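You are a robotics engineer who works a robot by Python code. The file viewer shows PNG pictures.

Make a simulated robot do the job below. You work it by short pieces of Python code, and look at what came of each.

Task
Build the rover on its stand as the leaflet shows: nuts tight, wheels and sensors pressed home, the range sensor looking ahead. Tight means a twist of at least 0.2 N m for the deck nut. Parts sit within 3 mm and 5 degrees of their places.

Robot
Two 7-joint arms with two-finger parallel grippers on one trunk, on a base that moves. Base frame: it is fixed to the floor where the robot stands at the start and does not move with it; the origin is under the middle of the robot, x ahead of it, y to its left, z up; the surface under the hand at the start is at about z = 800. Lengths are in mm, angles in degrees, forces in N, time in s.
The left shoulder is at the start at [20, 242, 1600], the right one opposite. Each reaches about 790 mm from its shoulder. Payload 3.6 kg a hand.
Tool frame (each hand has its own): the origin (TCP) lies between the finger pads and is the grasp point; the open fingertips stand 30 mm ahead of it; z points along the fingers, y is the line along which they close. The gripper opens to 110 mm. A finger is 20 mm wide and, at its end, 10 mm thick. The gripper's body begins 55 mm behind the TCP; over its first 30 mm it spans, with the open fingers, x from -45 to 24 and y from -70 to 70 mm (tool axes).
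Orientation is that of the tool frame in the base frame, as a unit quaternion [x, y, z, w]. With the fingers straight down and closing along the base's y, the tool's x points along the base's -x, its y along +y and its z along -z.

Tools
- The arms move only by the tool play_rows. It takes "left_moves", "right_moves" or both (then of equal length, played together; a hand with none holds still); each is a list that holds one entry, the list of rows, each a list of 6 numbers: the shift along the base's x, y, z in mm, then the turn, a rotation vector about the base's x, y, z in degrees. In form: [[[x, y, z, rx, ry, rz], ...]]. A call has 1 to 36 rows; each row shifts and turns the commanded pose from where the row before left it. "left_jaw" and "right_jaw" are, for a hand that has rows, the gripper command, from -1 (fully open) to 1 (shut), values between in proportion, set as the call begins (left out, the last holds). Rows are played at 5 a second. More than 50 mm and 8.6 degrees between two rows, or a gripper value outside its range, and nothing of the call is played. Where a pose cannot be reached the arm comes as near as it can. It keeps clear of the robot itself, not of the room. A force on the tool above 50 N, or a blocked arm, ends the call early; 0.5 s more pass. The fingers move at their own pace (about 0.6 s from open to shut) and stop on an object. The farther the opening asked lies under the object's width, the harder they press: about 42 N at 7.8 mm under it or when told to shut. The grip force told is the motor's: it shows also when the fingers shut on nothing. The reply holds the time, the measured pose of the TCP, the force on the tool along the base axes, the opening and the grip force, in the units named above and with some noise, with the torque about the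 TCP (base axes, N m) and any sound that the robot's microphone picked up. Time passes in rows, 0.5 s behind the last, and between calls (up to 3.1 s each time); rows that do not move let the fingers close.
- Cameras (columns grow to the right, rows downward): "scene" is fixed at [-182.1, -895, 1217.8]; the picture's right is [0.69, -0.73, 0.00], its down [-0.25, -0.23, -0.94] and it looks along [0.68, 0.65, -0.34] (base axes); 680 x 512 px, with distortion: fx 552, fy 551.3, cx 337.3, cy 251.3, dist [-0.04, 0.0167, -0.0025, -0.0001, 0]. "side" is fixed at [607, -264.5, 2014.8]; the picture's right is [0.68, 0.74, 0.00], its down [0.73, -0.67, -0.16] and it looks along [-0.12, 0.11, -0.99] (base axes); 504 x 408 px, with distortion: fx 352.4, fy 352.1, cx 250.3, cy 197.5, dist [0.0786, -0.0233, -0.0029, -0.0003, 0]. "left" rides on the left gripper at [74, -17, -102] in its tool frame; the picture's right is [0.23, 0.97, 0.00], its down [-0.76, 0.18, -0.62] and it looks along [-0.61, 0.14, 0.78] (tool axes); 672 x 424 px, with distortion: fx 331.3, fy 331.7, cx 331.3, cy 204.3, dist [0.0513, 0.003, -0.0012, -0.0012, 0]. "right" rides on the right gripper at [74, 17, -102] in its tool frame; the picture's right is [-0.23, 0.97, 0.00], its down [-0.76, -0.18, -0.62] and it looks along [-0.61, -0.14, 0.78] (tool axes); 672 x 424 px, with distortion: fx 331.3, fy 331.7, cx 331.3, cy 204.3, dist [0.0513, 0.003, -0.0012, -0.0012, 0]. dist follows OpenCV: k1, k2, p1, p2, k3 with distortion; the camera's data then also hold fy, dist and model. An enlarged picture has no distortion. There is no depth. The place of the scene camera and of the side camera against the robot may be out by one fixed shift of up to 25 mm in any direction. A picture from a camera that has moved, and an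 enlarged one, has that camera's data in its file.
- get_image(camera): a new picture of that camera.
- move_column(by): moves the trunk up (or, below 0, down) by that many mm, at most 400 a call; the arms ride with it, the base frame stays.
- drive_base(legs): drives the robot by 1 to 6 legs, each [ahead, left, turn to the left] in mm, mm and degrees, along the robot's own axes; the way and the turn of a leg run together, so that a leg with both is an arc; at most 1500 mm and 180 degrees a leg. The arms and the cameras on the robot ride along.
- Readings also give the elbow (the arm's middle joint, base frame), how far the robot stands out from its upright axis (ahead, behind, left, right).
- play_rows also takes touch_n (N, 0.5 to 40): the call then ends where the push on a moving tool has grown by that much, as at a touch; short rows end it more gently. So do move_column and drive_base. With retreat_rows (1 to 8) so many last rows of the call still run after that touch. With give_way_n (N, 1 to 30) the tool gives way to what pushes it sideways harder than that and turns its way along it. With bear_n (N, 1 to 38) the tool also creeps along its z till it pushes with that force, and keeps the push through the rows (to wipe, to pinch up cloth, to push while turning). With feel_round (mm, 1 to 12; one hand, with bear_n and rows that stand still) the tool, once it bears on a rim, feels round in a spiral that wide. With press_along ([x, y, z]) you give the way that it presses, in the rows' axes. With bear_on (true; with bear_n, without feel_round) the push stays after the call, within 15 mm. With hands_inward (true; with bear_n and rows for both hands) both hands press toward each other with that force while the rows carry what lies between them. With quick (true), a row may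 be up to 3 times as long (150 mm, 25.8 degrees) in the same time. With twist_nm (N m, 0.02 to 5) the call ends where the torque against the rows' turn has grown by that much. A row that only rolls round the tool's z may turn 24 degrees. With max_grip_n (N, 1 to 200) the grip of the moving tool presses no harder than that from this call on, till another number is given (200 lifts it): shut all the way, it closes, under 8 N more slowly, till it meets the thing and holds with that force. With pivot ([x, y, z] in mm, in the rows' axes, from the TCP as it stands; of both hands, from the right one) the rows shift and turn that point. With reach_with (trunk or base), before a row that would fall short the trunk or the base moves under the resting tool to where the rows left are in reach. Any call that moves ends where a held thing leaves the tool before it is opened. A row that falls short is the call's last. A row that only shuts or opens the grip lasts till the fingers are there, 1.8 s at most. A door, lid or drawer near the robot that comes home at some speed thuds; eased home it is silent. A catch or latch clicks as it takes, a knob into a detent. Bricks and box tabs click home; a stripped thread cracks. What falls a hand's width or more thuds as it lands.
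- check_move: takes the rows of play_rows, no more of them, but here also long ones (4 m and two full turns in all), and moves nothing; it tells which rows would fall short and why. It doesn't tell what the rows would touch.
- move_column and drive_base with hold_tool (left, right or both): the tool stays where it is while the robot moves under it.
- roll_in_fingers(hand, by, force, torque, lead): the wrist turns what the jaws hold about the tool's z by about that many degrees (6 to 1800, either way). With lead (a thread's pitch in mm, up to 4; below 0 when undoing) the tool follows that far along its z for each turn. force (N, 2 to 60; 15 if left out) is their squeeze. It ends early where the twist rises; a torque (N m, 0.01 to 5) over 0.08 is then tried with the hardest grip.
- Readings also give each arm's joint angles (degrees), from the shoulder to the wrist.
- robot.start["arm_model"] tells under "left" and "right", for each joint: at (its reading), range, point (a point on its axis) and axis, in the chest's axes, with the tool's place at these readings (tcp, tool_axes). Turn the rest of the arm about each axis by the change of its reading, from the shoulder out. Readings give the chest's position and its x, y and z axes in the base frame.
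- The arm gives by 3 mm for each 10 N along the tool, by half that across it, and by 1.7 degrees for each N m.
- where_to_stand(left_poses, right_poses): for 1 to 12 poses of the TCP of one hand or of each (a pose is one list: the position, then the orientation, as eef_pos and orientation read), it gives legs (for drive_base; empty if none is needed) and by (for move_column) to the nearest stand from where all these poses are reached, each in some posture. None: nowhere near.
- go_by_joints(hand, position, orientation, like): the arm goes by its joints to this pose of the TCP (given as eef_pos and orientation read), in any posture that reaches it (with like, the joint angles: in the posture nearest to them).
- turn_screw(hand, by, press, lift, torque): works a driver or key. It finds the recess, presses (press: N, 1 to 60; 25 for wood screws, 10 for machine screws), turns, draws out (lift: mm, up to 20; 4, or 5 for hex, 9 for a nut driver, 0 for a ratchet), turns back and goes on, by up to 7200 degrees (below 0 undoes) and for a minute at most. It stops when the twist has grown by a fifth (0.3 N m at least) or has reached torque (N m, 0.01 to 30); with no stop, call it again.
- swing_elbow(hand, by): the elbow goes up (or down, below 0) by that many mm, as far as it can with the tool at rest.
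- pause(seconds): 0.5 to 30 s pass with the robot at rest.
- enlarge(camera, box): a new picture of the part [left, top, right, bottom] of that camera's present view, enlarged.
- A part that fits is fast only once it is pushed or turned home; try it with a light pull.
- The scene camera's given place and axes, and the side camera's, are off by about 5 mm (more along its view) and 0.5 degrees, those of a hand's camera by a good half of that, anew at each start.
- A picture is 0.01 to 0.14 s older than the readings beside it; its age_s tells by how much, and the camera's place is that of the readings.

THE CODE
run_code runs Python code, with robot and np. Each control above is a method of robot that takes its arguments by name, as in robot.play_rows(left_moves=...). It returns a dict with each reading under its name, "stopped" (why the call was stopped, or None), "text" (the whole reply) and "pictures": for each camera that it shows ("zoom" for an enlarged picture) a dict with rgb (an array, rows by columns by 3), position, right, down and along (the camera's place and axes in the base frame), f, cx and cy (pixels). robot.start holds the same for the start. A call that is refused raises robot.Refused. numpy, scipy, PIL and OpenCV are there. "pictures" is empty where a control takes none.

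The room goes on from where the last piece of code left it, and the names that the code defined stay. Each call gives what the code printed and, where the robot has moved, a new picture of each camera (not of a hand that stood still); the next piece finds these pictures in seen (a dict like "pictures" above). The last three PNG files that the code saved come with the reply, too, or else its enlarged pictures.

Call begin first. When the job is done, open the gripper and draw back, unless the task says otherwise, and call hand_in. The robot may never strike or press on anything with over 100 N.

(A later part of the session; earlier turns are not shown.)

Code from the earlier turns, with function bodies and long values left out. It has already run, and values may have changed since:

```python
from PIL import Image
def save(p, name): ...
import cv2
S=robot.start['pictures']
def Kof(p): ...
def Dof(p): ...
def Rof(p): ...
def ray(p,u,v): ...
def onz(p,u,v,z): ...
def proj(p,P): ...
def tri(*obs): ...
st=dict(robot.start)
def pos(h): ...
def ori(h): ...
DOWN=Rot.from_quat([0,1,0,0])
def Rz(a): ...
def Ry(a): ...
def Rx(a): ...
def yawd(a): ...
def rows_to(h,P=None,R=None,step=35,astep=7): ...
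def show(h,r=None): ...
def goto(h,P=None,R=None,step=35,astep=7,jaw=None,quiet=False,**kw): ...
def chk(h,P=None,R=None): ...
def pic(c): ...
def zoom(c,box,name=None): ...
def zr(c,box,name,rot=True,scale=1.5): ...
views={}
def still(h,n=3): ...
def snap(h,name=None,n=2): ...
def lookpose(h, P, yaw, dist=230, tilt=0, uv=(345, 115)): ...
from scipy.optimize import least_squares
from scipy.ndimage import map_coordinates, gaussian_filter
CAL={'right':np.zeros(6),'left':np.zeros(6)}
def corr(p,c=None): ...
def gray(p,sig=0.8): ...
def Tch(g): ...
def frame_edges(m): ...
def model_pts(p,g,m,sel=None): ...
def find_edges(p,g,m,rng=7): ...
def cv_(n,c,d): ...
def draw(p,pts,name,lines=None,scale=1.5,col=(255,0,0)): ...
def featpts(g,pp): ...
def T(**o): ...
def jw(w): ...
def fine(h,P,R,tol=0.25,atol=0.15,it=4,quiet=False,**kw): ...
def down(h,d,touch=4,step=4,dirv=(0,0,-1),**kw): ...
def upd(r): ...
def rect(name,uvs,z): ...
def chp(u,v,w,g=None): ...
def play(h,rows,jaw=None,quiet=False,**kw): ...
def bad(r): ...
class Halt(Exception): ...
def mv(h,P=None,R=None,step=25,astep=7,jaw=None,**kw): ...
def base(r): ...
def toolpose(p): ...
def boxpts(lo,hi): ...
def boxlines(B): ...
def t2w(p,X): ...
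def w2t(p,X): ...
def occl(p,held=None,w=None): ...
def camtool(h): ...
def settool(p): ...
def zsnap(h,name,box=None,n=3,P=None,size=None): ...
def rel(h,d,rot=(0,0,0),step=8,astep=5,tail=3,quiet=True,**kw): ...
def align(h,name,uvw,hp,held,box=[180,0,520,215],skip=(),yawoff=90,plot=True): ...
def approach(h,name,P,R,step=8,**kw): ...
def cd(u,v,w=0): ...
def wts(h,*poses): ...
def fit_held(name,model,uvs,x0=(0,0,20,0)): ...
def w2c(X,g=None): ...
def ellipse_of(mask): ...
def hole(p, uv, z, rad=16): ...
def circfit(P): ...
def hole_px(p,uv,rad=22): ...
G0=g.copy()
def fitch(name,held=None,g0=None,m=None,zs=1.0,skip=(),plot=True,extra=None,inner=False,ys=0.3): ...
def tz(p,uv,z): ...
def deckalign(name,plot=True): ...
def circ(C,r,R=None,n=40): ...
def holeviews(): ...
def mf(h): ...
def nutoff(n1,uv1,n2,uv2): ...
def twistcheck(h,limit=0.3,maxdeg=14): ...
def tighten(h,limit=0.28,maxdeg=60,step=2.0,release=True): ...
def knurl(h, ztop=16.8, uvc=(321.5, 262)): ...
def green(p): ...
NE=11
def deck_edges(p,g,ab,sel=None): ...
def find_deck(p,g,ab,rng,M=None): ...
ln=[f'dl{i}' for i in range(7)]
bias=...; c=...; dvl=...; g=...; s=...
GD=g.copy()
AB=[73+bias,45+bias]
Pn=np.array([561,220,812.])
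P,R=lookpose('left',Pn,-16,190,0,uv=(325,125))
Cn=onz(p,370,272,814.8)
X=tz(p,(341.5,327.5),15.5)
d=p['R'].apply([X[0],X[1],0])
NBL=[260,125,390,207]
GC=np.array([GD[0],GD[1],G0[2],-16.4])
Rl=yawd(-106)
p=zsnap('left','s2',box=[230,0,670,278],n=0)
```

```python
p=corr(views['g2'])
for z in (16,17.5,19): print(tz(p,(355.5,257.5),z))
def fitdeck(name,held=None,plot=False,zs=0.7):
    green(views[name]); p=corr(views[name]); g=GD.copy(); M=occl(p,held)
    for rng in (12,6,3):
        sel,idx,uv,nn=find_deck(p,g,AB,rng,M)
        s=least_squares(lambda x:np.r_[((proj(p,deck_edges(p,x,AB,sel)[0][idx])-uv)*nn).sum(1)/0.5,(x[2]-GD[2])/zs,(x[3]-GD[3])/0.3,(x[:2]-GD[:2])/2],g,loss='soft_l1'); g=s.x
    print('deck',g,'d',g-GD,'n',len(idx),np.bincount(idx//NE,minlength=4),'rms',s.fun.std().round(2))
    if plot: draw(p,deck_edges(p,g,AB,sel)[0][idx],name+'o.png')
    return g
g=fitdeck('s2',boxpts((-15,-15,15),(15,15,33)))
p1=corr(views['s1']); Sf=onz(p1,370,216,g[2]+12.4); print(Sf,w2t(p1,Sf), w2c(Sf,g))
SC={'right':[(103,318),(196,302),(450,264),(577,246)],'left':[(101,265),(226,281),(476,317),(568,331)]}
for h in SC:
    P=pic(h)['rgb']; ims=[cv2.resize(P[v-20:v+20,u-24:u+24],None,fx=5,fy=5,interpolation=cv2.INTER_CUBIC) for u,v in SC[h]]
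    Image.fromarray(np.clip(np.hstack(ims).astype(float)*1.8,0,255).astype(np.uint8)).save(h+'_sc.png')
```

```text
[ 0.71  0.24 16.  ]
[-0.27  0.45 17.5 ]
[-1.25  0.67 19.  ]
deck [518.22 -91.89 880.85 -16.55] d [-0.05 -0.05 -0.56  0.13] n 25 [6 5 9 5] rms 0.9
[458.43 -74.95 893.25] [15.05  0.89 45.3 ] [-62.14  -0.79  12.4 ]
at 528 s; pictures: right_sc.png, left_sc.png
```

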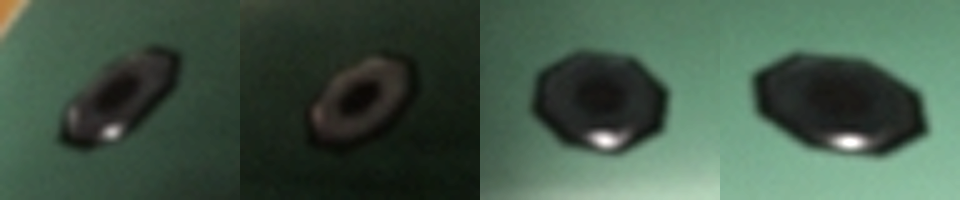

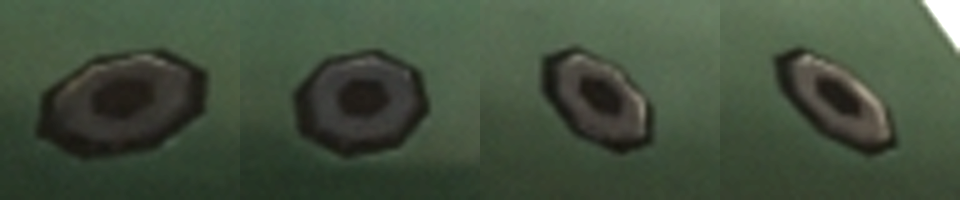

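```python
SC={'right':[(102.6,317.2),(196.2,302.0),(449.8,264.0),(576.6,246.4)],'left':[(101.2,265.4),(226.0,281.2),(475.2,316.6),(567.0,331.0)]}
covL=np.linalg.inv(s.jac.T@s.jac)[:6,:6] if len(s.x)>20 else None
def camT(h,c,p=None):
    cc,M=camtool(h); q=dict(S[h] if p is None else p); q['position']=cc; q['right'],q['down'],q['along']=M.T; return corr(q,c)
sig={'right':np.array([0.4,0.42,0.35,0.08,0.19,0.2]),'left':np.array([0.54,0.54,0.59,0.11,0.13,0.12])}
def res(x):
    out=[]; sx,sz,y1,y2=x[12:16]; Pn_=np.array([[sx,y,sz] for y in(-y2,-y1,y1,y2)])
    for i,h in enumerate(['right','left']):
        c=x[6*i:6*i+6]; out+= [(proj(camT(h,c),Pn_)-SC[h]).ravel()/0.5,(c-CAL[h])/sig[h]]
    out.append((proj(camT('left',x[6:12],views['g2']),[x[16],0,x[17]])[0]-(355.5,257.5))/1.5); out.append([(x[17]-17.5)/0.6])
    out.append((proj(camT('right',x[0:6],views['kn']),[x[18],0,x[19]])[0]-(321.5,262))/1.5); out.append([(x[19]-17.2)/0.8])
    return np.concatenate(out)
s=least_squares(res,np.r_[CAL['right'],CAL['left'],24,-62,25,55,0,17.5,0,17]); print(s.x); print(s.fun); print(CAL)
```

```text
[ -1.99   2.13  -2.15   0.09  -0.3   -0.     0.31  -1.67  -2.89  -0.36  -0.01   0.13  24.44 -64.25  25.05  45.67  -1.94  17.49   2.25  17.23]
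[ 0.4  -0.1  -0.32  0.18 -0.62 -0.18  0.36 -0.25 -0.8  -1.72  0.4   0.38  0.02 -0.55  0.26  0.24 -0.53  0.23 -0.24  0.06  0.28 -0.19 -1.33  2.18
 -0.72 -0.49 -0.24 -0.42 -0.02 -0.   -0.01 -0.05  0.01  0.04]
{'right': array([-1.66,  2.85, -2.28,  0.06, -0.3 ,  0.11]), 'left': array([ 1.03, -2.85, -2.47, -0.31,  0.02,  0.18])}
at 528 s; pictures: none, as the robot has not moved
```

```python
CAL['right']=s.x[:6].copy(); CAL['left']=s.x[6:12].copy()
g=fitdeck('s2',boxpts((-15,-15,15),(15,15,33)))
p1=corr(views['s1']); Sf=onz(p1,370,216,g[2]+12.4); NXl=tz(corr(views['g2']),(355.5,257.5),17.5); print(Sf,NXl)
d=Sf-t2w(p1,NXl+[0,0,14.8]); print(d)
rel('left',[d[0],d[1],0],step=5,tail=3)
rel('left',[0,0,d[2]+3],step=3,tail=3,touch_n=3)
SF=[242,205,278,232]
zoom('scene',SF,'a.png')
r=down('left',14,touch=3,step=0.8)
zoom('scene',SF,'b.png')
```

```text
deck [517.33 -92.64 881.86 -16.53] d [-0.94 -0.8   0.45  0.15] n 25 [6 5 9 5] rms 0.94
[457.55 -75.75 894.26] [-1.95  0.   17.5 ]
[  4.67  15.25 -12.04]
left t 534.2 pos [459.8 -71.6 917.2] ypr [-106.1    -0.02   -0.16] F [0.8, 3.1, 1.2] T [0.07, 0.0, 0.02] w 24.6 g 27.8 stop: stopped in row 14 (left hand): the force on the tool changed by as much as was asked; the commanded pose now lies on the row's line, as far along as the tool got
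   | left joints allow a turn about the tool's z of: [200.0, -140.0]
   | stopped in row 14 (left hand): the force on the tool changed by as much as was asked; the commanded pose now lies on the row's line, as far along as the tool got
at 534 s; pictures: scene, left, side, a.png, b.png
```

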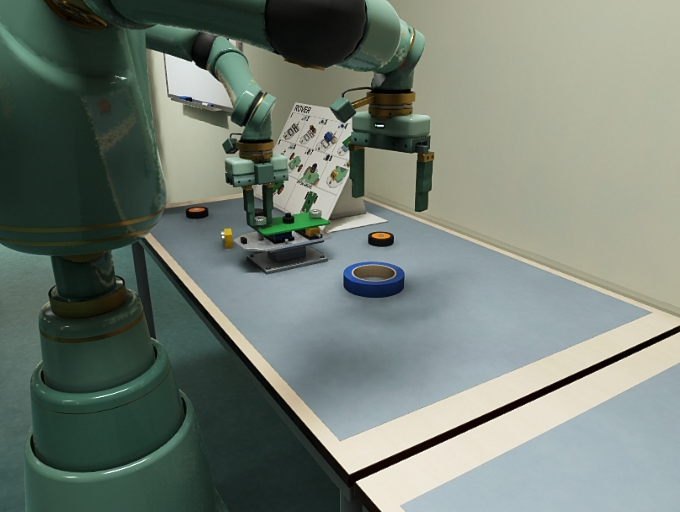

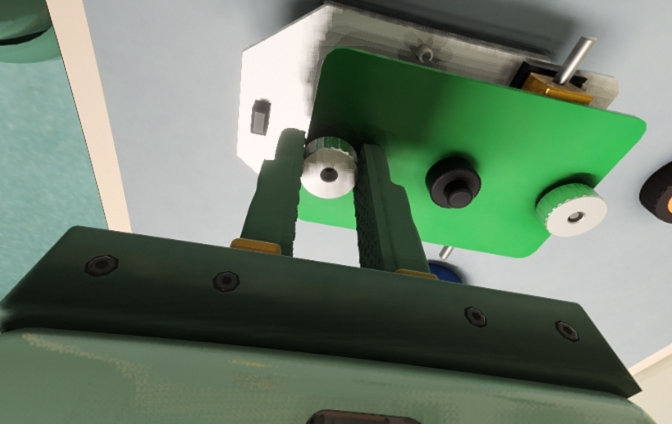

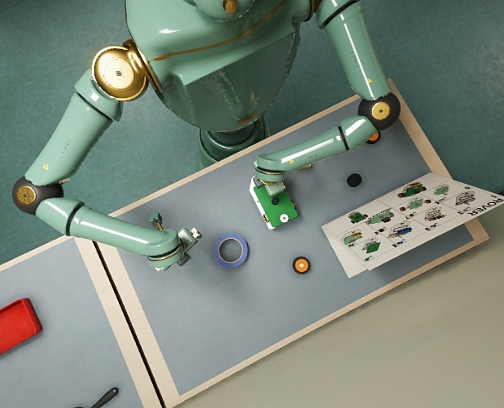

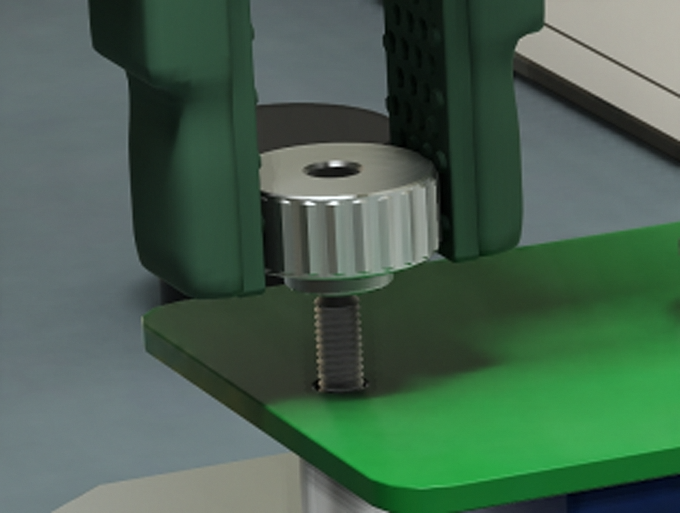

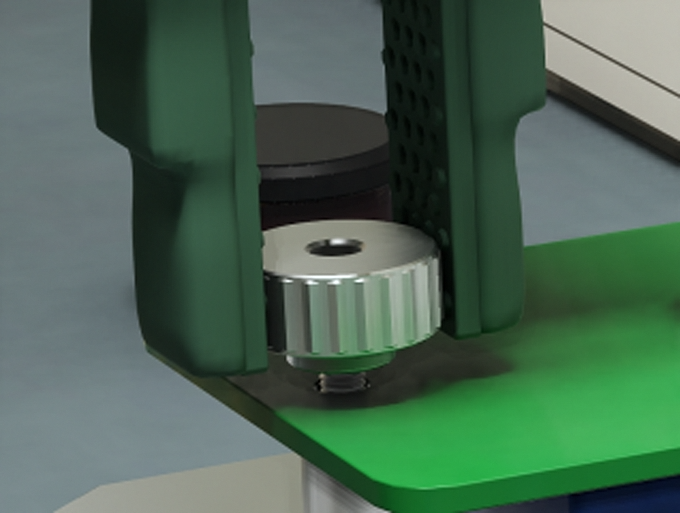

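```python
play('left',[[0]*6]*4,jaw=jw(40))
rel('left',ori('left').apply([-1.5,0,0]),tail=3)
p=zsnap('left','g1',box=NBL,n=0); print(p['tcp'])
play('left',[[0,0,0,0,0,15]]*8+[[0]*6]*3)
p=zsnap('left','g2',box=NBL,n=0); print(p['tcp'])
```

```text
left t 535.4 pos [458.6 -73.1 916.6] ypr [-106.1    -0.02   -0.16] F [0.9, -0.4, 0.2] T [-0.02, -0.01, -0.03] w 39.4 g 0.0 stop: None
   | left joints allow a turn about the tool's z of: [200.0, -140.0]
[457.9  -75.74 919.78]
left t 538.7 pos [459.3 -75.2 917.7] ypr [14.01  0.14 -0.21] F [0.1, -0.1, -0.7] T [-0.01, -0.01, -0.01] w 39.4 g 0.1 stop: None
   | left joints allow a turn about the tool's z of: [320.0, -20.0]
[459.94 -74.99 919.51]
at 539 s; pictures: scene, left, side, g1.png, g2.png
```

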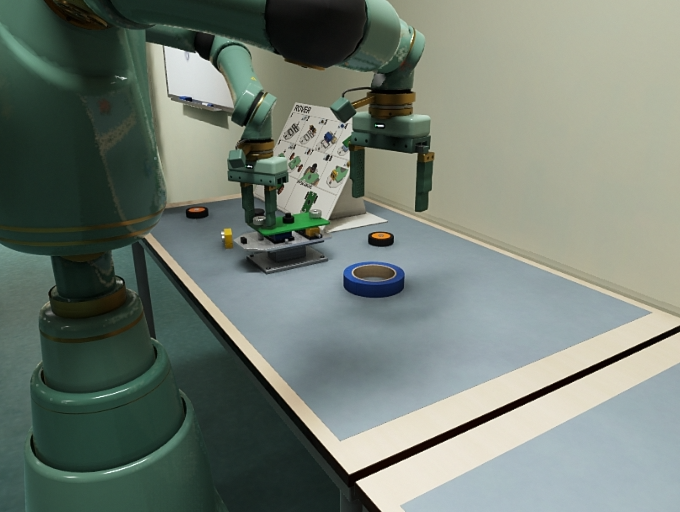

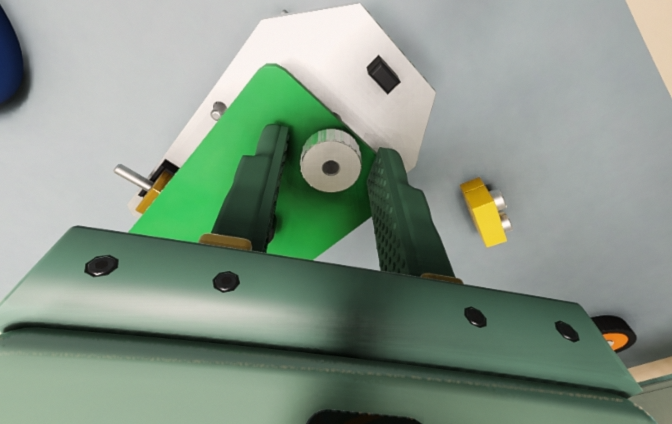

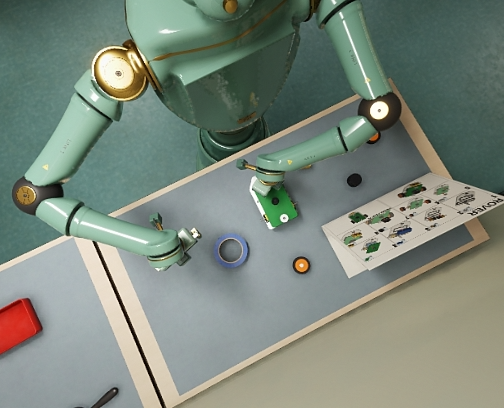

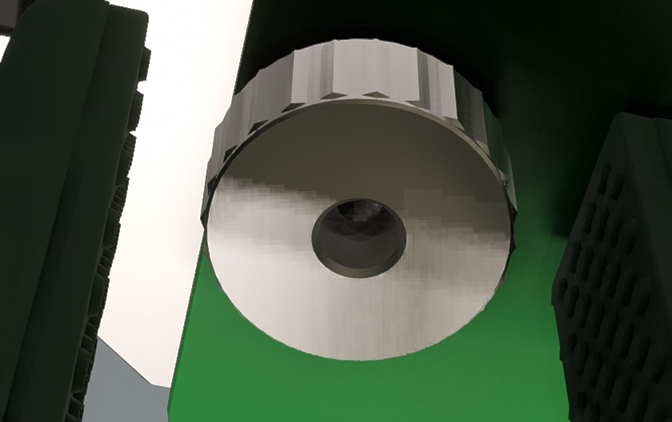

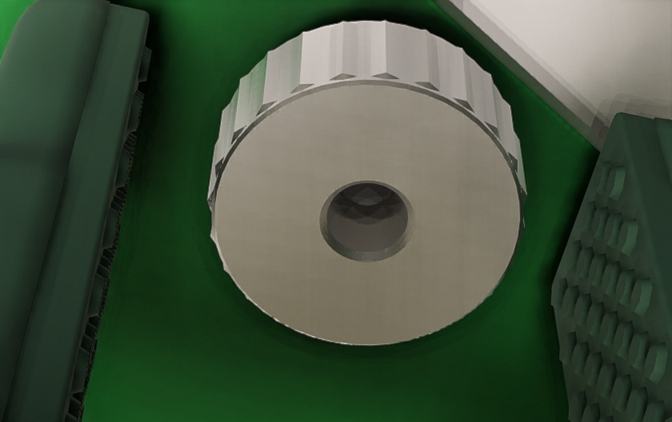

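```python
d,z=nutoff('g1',(359,238),'g2',(367,221))
rel('left',[d[0],d[1],0],tail=3)
play('left',[[0]*6]*6,jaw=1,max_grip_n=20); print(mf('left'))
zoom('scene',SF,'a.png')
r=play('left',[[0,0,0,0,0,-9.8]]*30+[[0]*6]*3,bear_n=3,twist_nm=0.15); print(mf('left'))
play('left',[[0]*6]*3,jaw=jw(36),quiet=True)
play('left',[[0,0,0,0,0,19]]*8+[[0]*6]*3)
zoom('scene',SF,'b.png')
p=zsnap('left','g2',box=NBL,n=0); print(p['tcp'])
```

```text
z 18.587316517209718 [-0.18 -0.64 -0.  ] [-1.17  0.   -0.  ]
left t 541.7 pos [457.8 -75.  916.8] ypr [14.01  0.03 -0.23] F [-1.9, 0.8, 0.8] T [0.02, 0.01, -0.01] w 24.9 g 20.5 stop: None
   | left joints allow a turn about the tool's z of: [320.0, -20.0]
[-0.65  0.31  0.18]
left t 548.5 pos [458.1 -75.  917.4] ypr [79.38 -0.01 -0.16] F [-1.3, 0.4, 0.2] T [-0.02, 0.04, -0.04] w 24.5 g 19.6 stop: None
   | left joints allow a turn about the tool's z of: [30.0, -310.0]
[-1.39  1.08  2.94]
left t 552.0 pos [457.7 -74.9 917. ] ypr [-128.15    0.1    -0.21] F [0.5, 0.5, -0.6] T [-0.01, 0.0, -0.01] w 35.7 g 0.1 stop: None
   | left joints allow a turn about the tool's z of: [180.0, -160.0]
[456.4  -76.05 919.24]
at 552 s; pictures: scene, left, side, a.png, b.png, g2.png
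```

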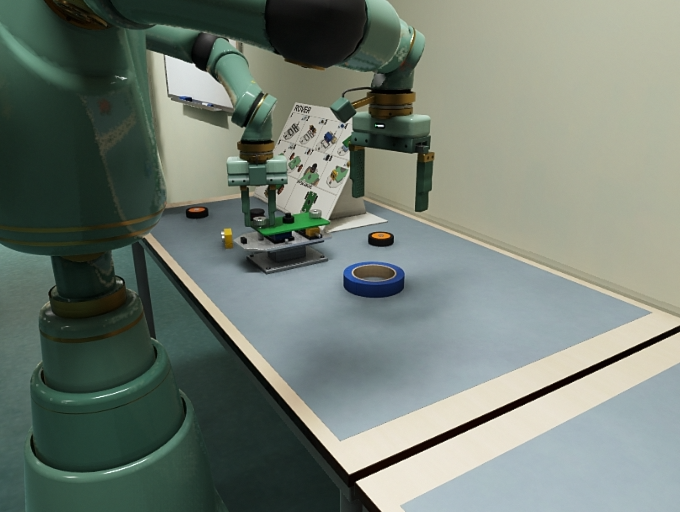

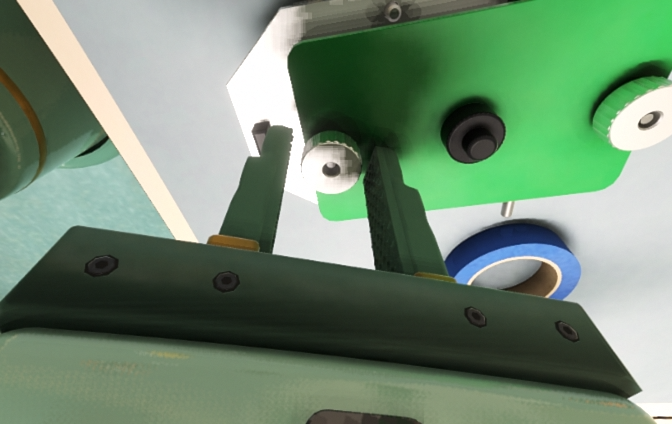

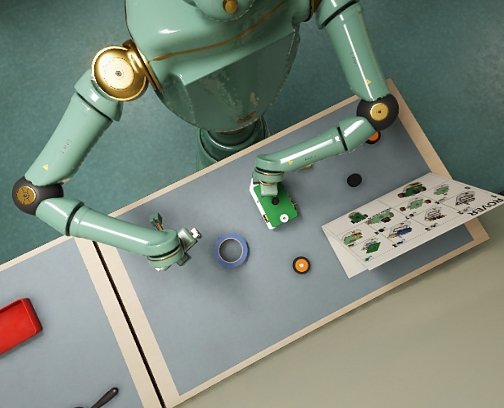

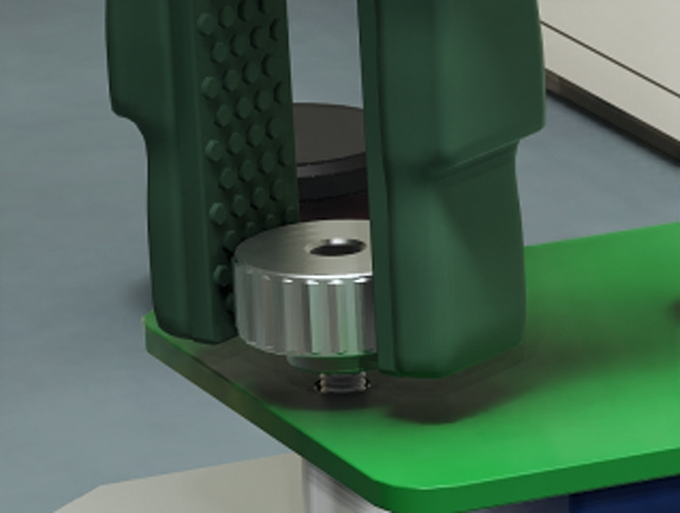

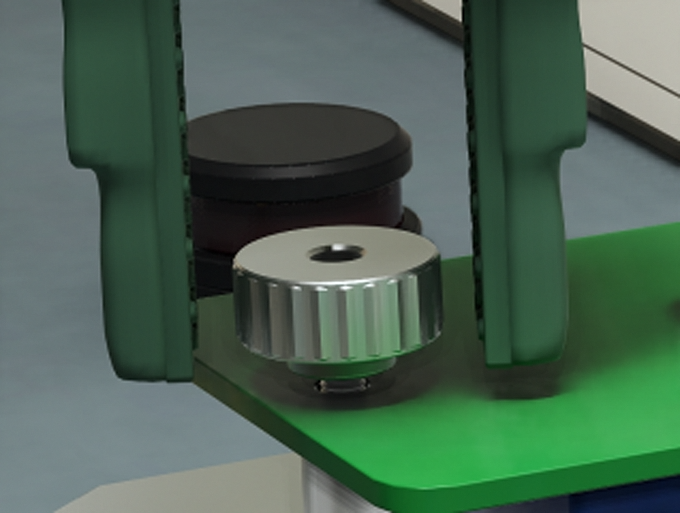

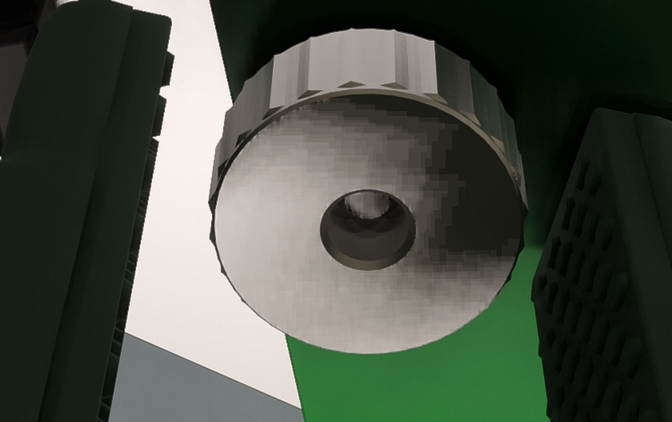

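```python
r=upd(robot.roll_in_fingers(hand='left',by=1500,force=20,torque=0.3,lead=1.0)); show('left',r)
zoom('scene',SF,'b.png')
p=zsnap('left','g2',box=NBL,n=0); print(p['tcp'])
```

```text
left t 632.5 pos [458.3 -73.9 915.9] ypr [121.43  -0.51   0.02] F [0.3, -0.4, -0.3] T [0.03, 0.02, -0.02] w 38.0 g 0.1 stop: the twist at the wrist rose to the torque asked for
   | fingers rolled: 1187.0
   | strokes: 9
   | stopped: the twist at the wrist rose to the torque asked for
[459.2  -74.09 916.26]
at 633 s; pictures: scene, left, side, b.png, g2.png
```

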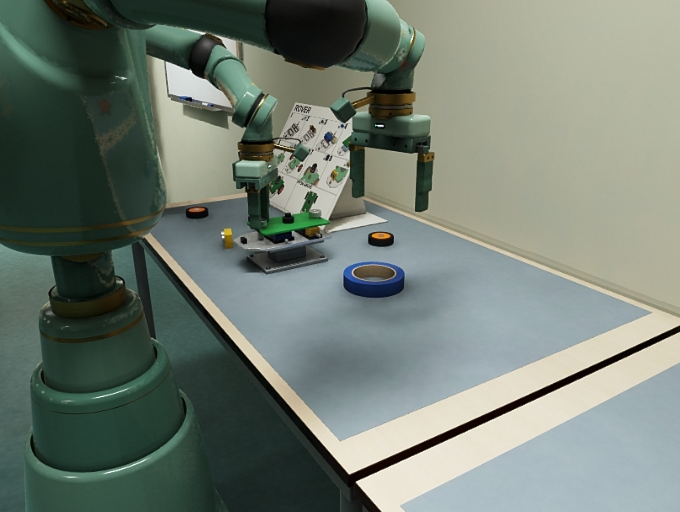

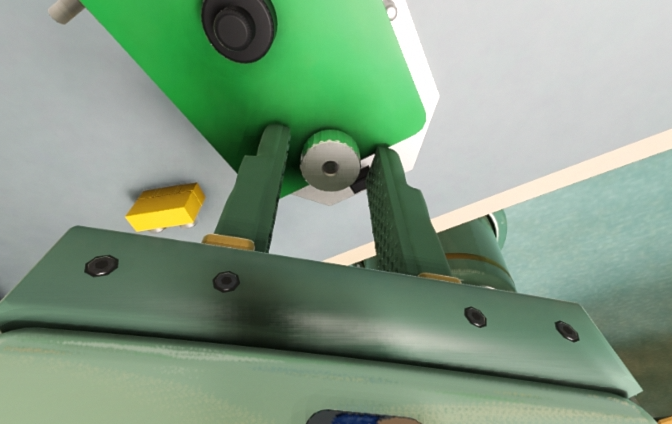

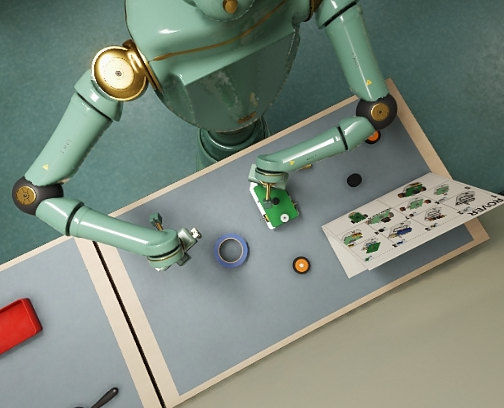

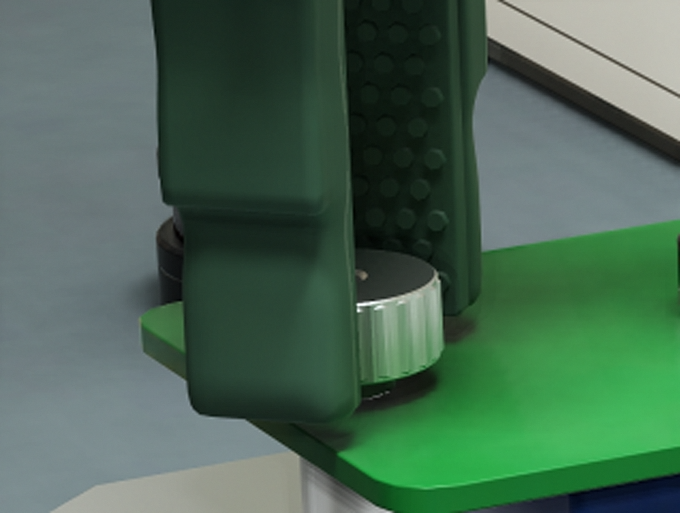

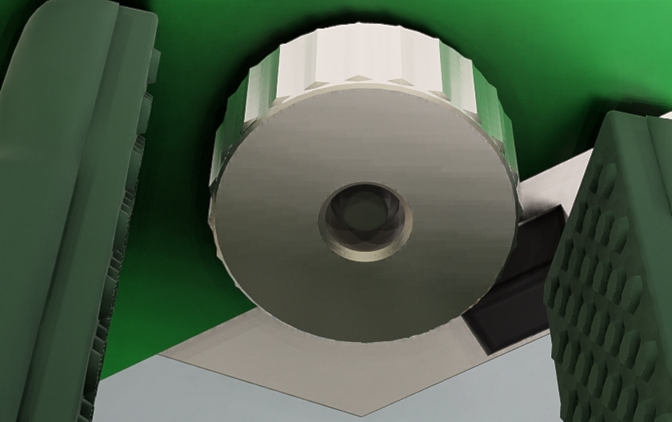

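```python
play('left',[[0,0,0,0,0,18]]*7+[[0]*6]*2,quiet=True)
rel('left',[0,0,-1.5],tail=2)
zoom('scene',SF,'b.png')
play('left',[[0]*6]*7,jaw=1,max_grip_n=200)
ims=[]
p,k=knurl('left',18,(362,235)); print('knurl',k); ims.append(p['rgb'][10:130,190:540])
for rep in range(4):
    r=play('left',[[0,0,0,0,0,-1]]*5,quiet=True); out=[(r['t'],r['left_wrist_torque'][2])]
    r=still('left',1); out.append((r['t'],r['left_wrist_torque'][2]))
    p,k=knurl('left',18,(362,235)); print(out,'knurl',k); ims.append(p['rgb'][10:130,190:540])
play('left',[[0]*6]*4,jaw=jw(42),quiet=True)
Image.fromarray(np.vstack(ims)).resize((525,900)).save('a.png')
zoom('scene',SF,'c.png')
```

```text
left t 636.9 pos [459.1 -74.5 912.7] ypr [-112.59   -0.48    0.1 ] F [-0.5, -0.7, -0.5] T [0.04, 0.15, 0.05] w 24.5 g 41.6 stop: None
   | left joints allow a turn about the tool's z of: [200.0, -150.0]
knurl 6.48243988067729
[(638.3, 0.13), (638.6, 0.08)] knurl 2.1688756185458344
[(640.3, 0.18), (640.6, 0.17)] knurl 0.4403583803353924
[(642.0, 0.31), (642.3, 0.17)] knurl 0.08204839706144902
[(643.7, 0.35), (644.0, 0.22)] knurl -0.16078429049900445
at 645 s; pictures: scene, left, side, kn.png, a.png, c.png
```

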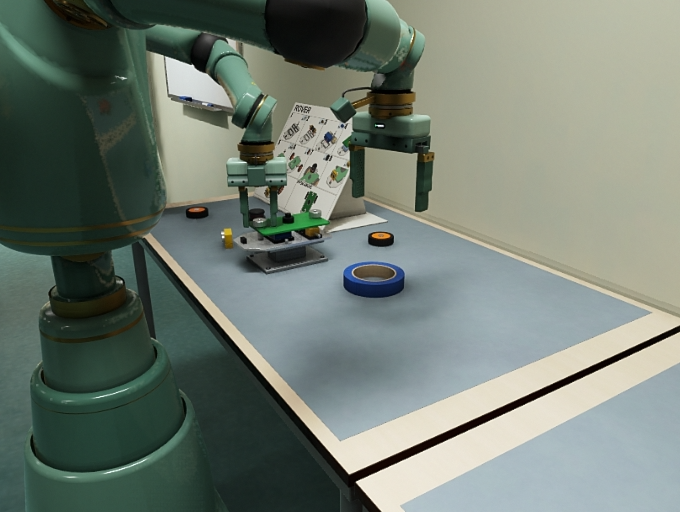

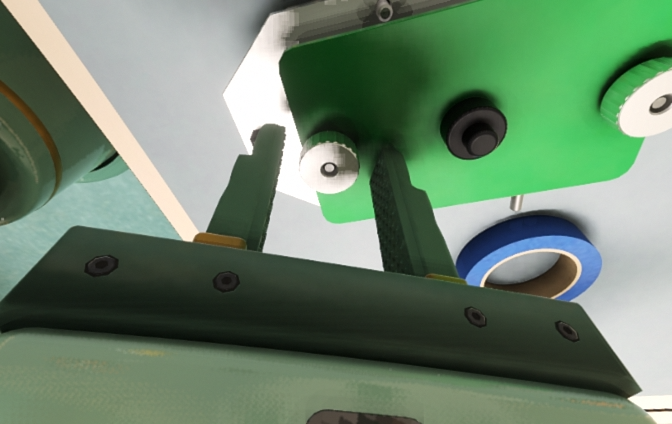

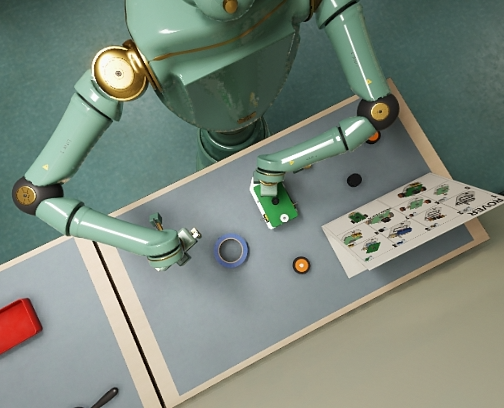

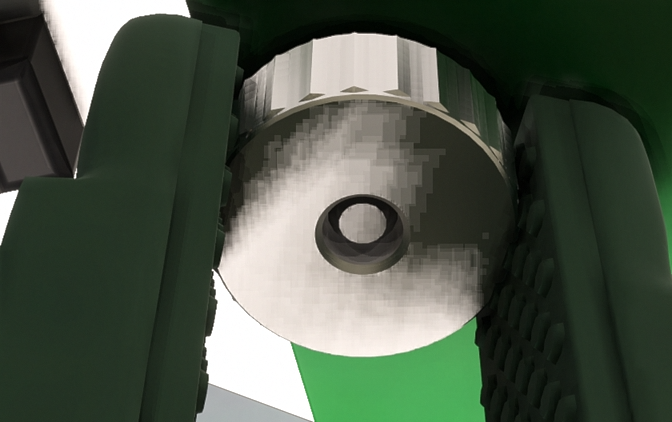

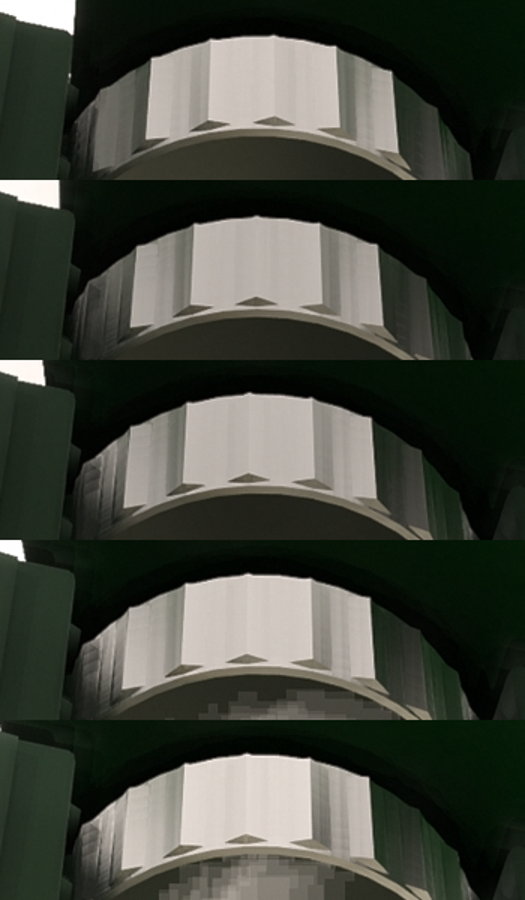

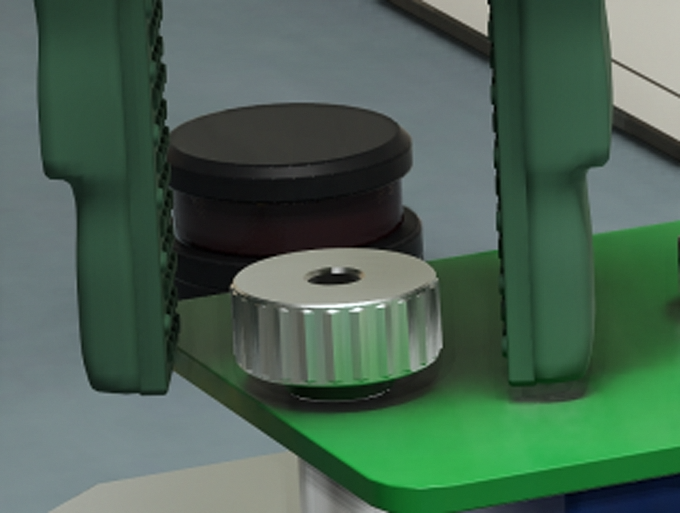

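```python
def snug(h,n,ztop,uvc,lim=0.48):
    play(h,[[0]*6]*7,jaw=1,max_grip_n=200,quiet=True); t0=np.mean([still(h,1)[h+'_wrist_torque'][2] for k in range(3)])
    p,k0=knurl(h,ztop,uvc); tot=0; print('t0',round(t0,3))
    for rep in range(n):
        r=play(h,[[0,0,0,0,0,-1]]*5,quiet=True); a=r[h+'_wrist_torque'][2]
        b=[still(h,1)[h+'_wrist_torque'][2] for k in range(3)]
        p,k=knurl(h,ztop,uvc); slip=(k0-k+4)%15-4; k0=k; tot+=5-slip
        print(rep,'moving',a,'rest',b,'slip',round(slip,1),'nut turned',round(tot,1),st[h+'_contact_force'])
        if a>lim: break
    play(h,[[0]*6]*4,jaw=jw(42),quiet=True)
snug('left',12,18,(362,235))
```

```text
t0 0.05
0 moving 0.23 rest [0.2, 0.1, 0.1] slip 0.5 nut turned 4.5 [-1.8, 1.0, -0.2]
1 moving 0.29 rest [0.13, 0.09, 0.08] slip 0.3 nut turned 9.2 [-2.1, 1.0, 0.1]
2 moving 0.32 rest [0.38, 0.15, 0.1] slip 0.1 nut turned 14.2 [0.3, -1.8, 0.7]
3 moving 0.34 rest [0.18, 0.16, 0.15] slip 0.7 nut turned 18.5 [-0.1, -3.8, -0.4]
4 moving 0.32 rest [0.2, 0.22, 0.05] slip 0.6 nut turned 22.9 [1.7, -3.2, 0.7]
5 moving 0.28 rest [0.16, 0.12, 0.11] slip 0.4 nut turned 27.5 [-1.3, 1.2, 0.4]
6 moving 0.36 rest [0.35, 0.22, 0.14] slip 0.3 nut turned 32.2 [-2.0, 0.7, 1.0]
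7 moving 0.38 rest [0.26, 0.21, 0.24] slip 0.4 nut turned 36.8 [-1.3, 1.3, 1.1]
8 moving 0.37 rest [0.29, 0.19, 0.18] slip 0.3 nut turned 41.5 [-1.8, 2.0, -0.1]
9 moving 0.33 rest [0.23, 0.19, 0.13] slip 1.4 nut turned 45.1 [-0.8, 1.5, 1.5]
10 moving 0.4 rest [0.21, 0.21, 0.11] slip 3.6 nut turned 46.5 [-0.1, 1.8, 0.3]
11 moving 0.22 rest [0.17, 0.15, 0.16] slip 3.2 nut turned 48.4 [1.7, -1.7, 0.8]
at 675 s; pictures: scene, left, side, kn.png
```

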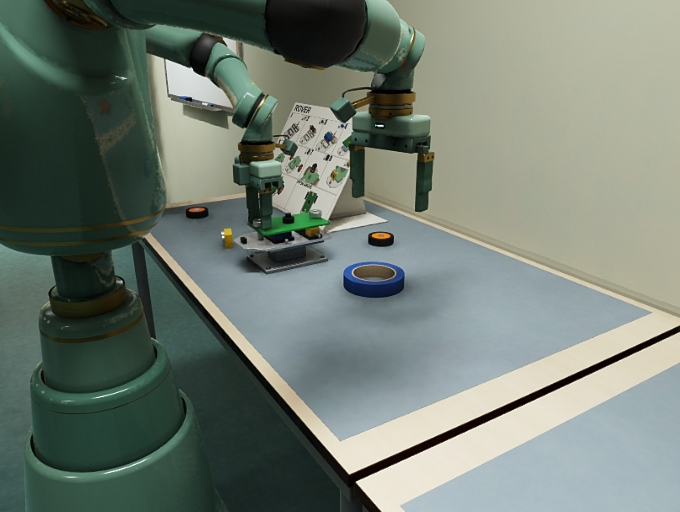

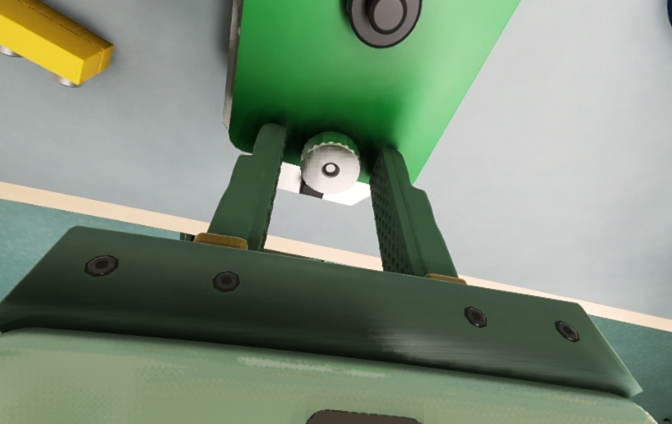

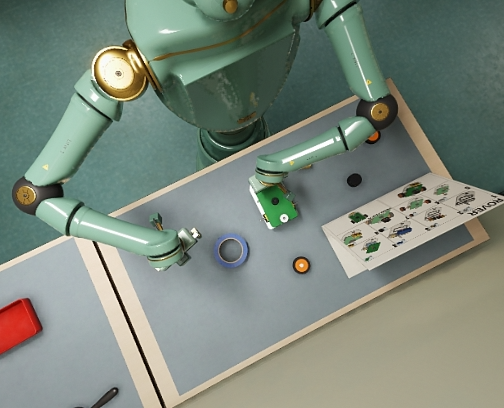

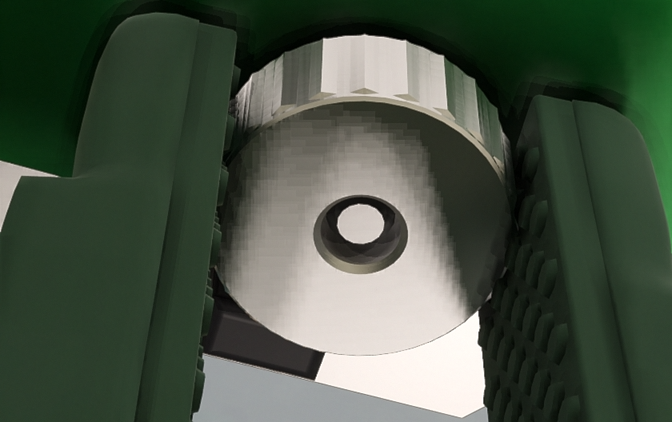

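```python
rel('left',[0,0,70],step=12)
mv('left',pos('left')+[20,60,20],yawd(-100),jaw=-1)
Pw=np.array([568,322,815.])
for i,(yaw,d) in enumerate([(-106,220),(-16,220)]):
    P,R=lookpose('left',Pw,yaw,d,0,uv=(325,120))
    if i==0: mv('left',P+[0,0,70],R,step=35)
    mv('left',P,R); zsnap('left',f'w{i}',P=Pw,size=200); show('left')
def tpose(yaw,tilt): return Rz(yaw)*Ry(-tilt)*DOWN
print(st['left_joint angles'])
chk('left',chp(34,130,60,GC),tpose(73.6,-60))
wts('left',(chp(34,130,24,GC),tpose(73.6,-60)),(chp(34,85,24,GC),tpose(73.6,-60)))
wts('right',(chp(34,-130,24,GC),tpose(-106.4,-60)),(chp(34,-85,24,GC),tpose(-106.4,-60)))
```

```text
left t 684.9 pos [574.4 337.5 915. ] ypr [-106.1     0.07   -0.09] F [-0.3, -0.2, -0.2] T [0.04, 0.03, 0.01] w 109.5 g 0.1 stop: None
left t 688.7 pos [553.8 326.5 913.4] ypr [-16.21   0.02   0.11] F [-0.1, -0.5, -0.2] T [0.03, 0.0, 0.01] w 109.5 g 0.2 stop: None
[88.9, 76.8, -124.7, 117.0, 86.4, -65.9, 64.0]
every row is in reach
[] -100.0
[] -100.0
at 689 s; pictures: scene, left, side, w0.png, w1.png
```

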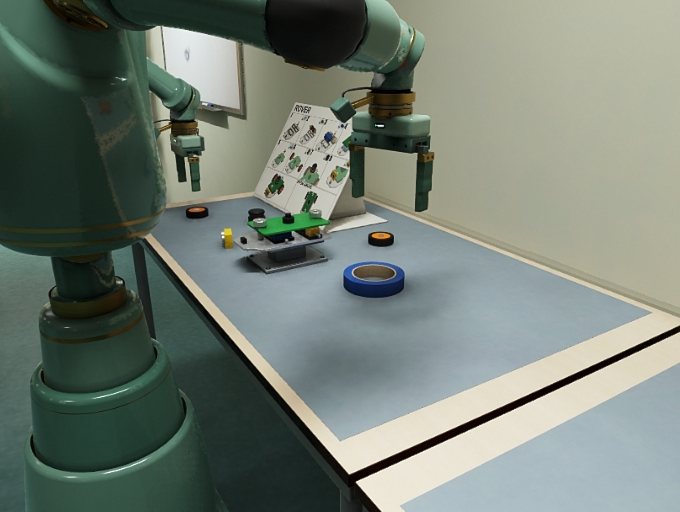

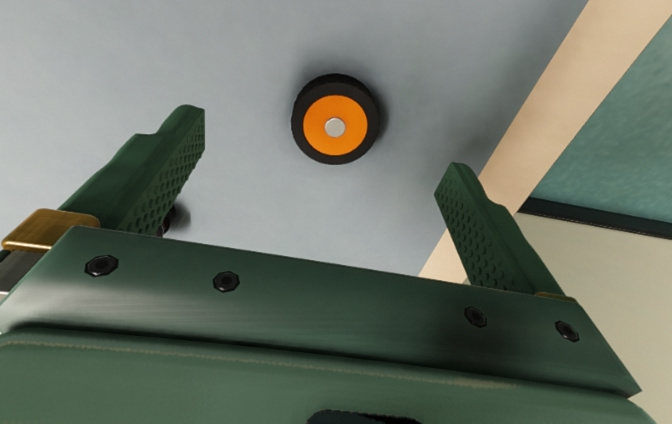

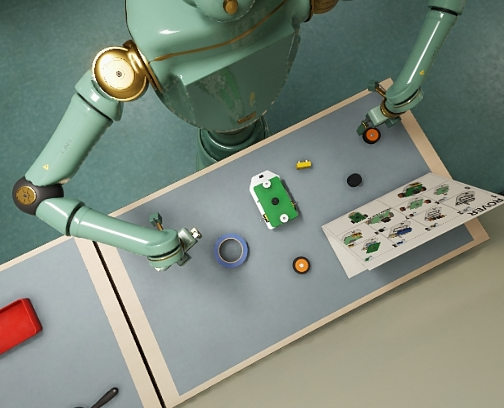

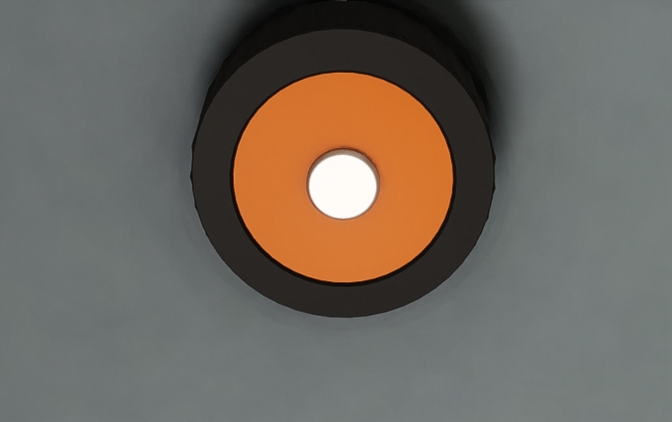

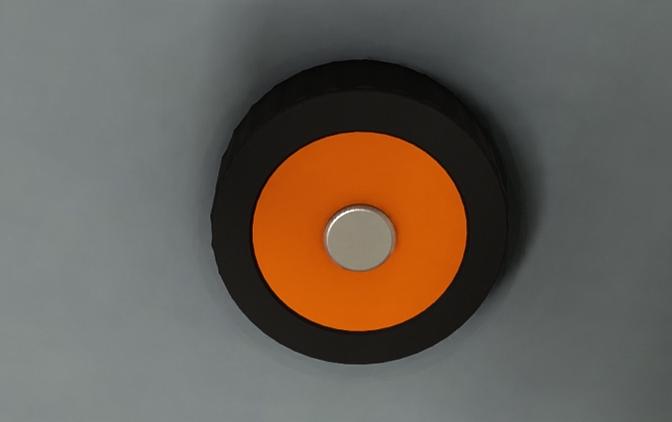

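```python
def orange_outline(p,seed=None):
    I=p['rgb'].astype(float); O=gaussian_filter(np.clip(I[...,0]-I[...,2],0,None),0.7)
    M=((I[...,0]>1.35*I[...,1])&(I[...,1]>1.3*I[...,2])&(I[...,0]-I[...,2]>40)).astype(np.uint8)
    cs,_=cv2.findContours(M,cv2.RETR_EXTERNAL,cv2.CHAIN_APPROX_NONE); c=max(cs,key=cv2.contourArea)[:,0,:].astype(float)
    return c[::4]
def disc_fit(names,z0=816):
    ob=[(corr(views[n]),orange_outline(views[n])) for n in names]
    def f(x):
        return np.concatenate([np.linalg.norm(np.array([onz(p,*uv,x[2]) for uv in c])[:,:2]-x[:2],axis=1)-x[3] for p,c in ob])
    c0=onz(ob[0][0],*ob[0][1].mean(0),z0); s=least_squares(f,[*c0,20],loss='soft_l1',f_scale=.3); print(s.x,s.fun.std()); return s.x
xw=disc_fit(['w0','w1'])
print(T(w0=(343,186),w1=(360,239.5)))
p=corr(views['w1'])
for z in (814,816,818): print(z,np.linalg.norm(onz(p,216,232,z)-onz(p,507,232,z)), np.linalg.norm(onz(p,360,90,z)-onz(p,360,364,z)), (onz(p,360,90,z)+onz(p,360,364,z))/2)
print('bottom r',np.linalg.norm(onz(p,360,59,800)[:2]-xw[:2]))
zoom('scene',[178,198,214,225],'a.png'); zoom('scene',[362,225,398,252],'b.png')
chk('left',[xw[0]-13,xw[1]+4,835],tpose(-16,30))
```

```text
[570.86 328.19 817.63  20.89] 1.000457211650019
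(array([570.92, 327.9 , 818.6 ]), [1.24, 1.24])
814 57.25589338481556 58.1549450988557 [573.82 326.94 814.  ]
816 56.69408945635291 57.584319532043104 [572.85 326.96 816.  ]
818 56.13228552789033 57.01369396523073 [571.89 326.98 818.  ]
bottom r 27.166870350774314
every row is in reach
at 689 s; pictures: scene, side, a.png, b.png
```

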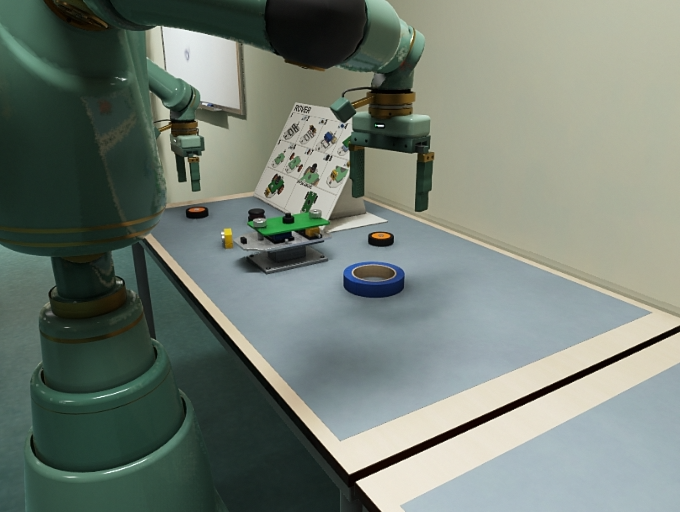

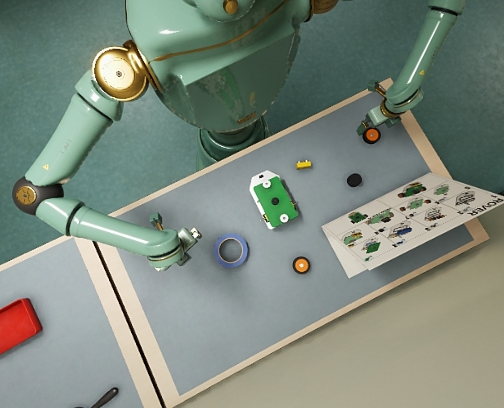

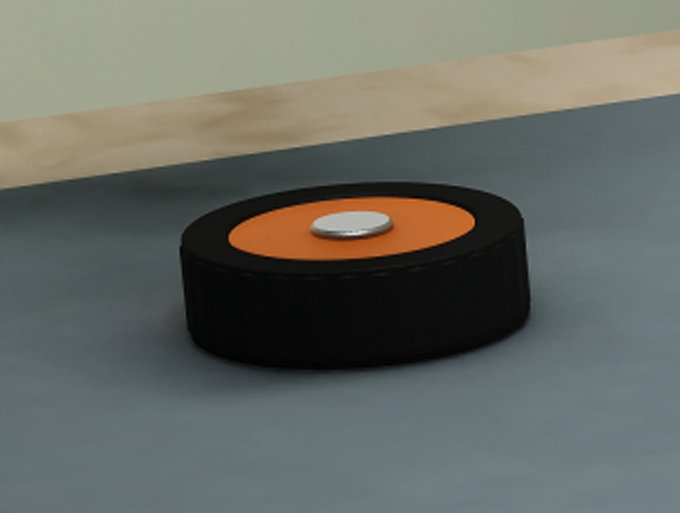

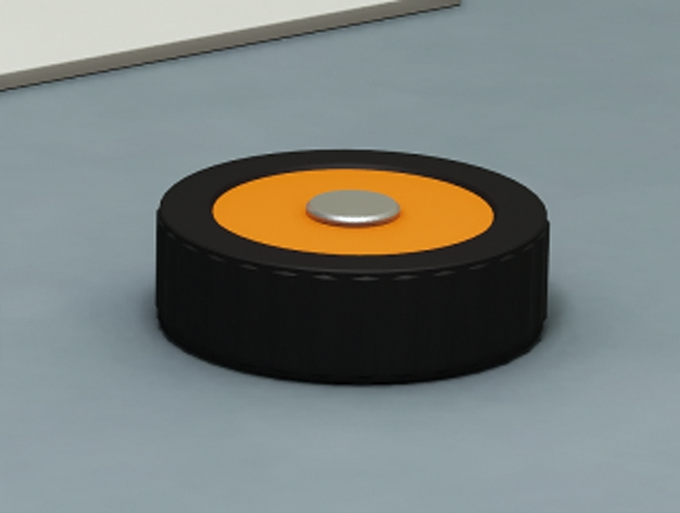

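```python
def disc1(name,z):
    p=corr(views[name]); c=orange_outline(p); P=np.array([onz(p,*uv,z) for uv in c]); return circfit(P)
Cw,rw,e=disc1('w1',817.8); print(Cw,rw,e)
Rp=tpose(-16,30); ev=Rz(-16).apply([1,0,0])
tcp=np.array([Cw[0],Cw[1],832.])-13.0*ev
approach('left','w1',tcp+[0,0,45],Rp,jaw=jw(84),step=10)
rel('left',[0,0,-38],step=5,touch_n=4,tail=0)
r=down('left',12,touch=3,step=1)
WB=[200,60,460,224]
p=zsnap('left','g1',box=WB,n=2); print(p['tcp'])
zoom('scene',[140,160,240,235],'b.png')
```

```text
[571.74 326.85 817.8 ] 20.856701710259163 0.06429050666543283
left t 695.0 pos [558.7 331.8 831.5] ypr [-15.93 -30.22  -0.11] F [-0.2, -0.3, 1.9] T [0.01, 0.0, -0.03] w 83.9 g 0.2 stop: stopped in row 8 (left hand): the force on the tool changed by as much as was asked; the commanded pose now lies on the row's line, as far along as the tool got
   | left joints allow a turn about the tool's z of: [300.0, -70.0]
   | stopped in row 8 (left hand): the force on the tool changed by as much as was asked; the commanded pose now lies on the row's line, as far along as the tool got
[558.18 331.76 832.3 ]
at 696 s; pictures: scene, left, side, g1.png, b.png
```

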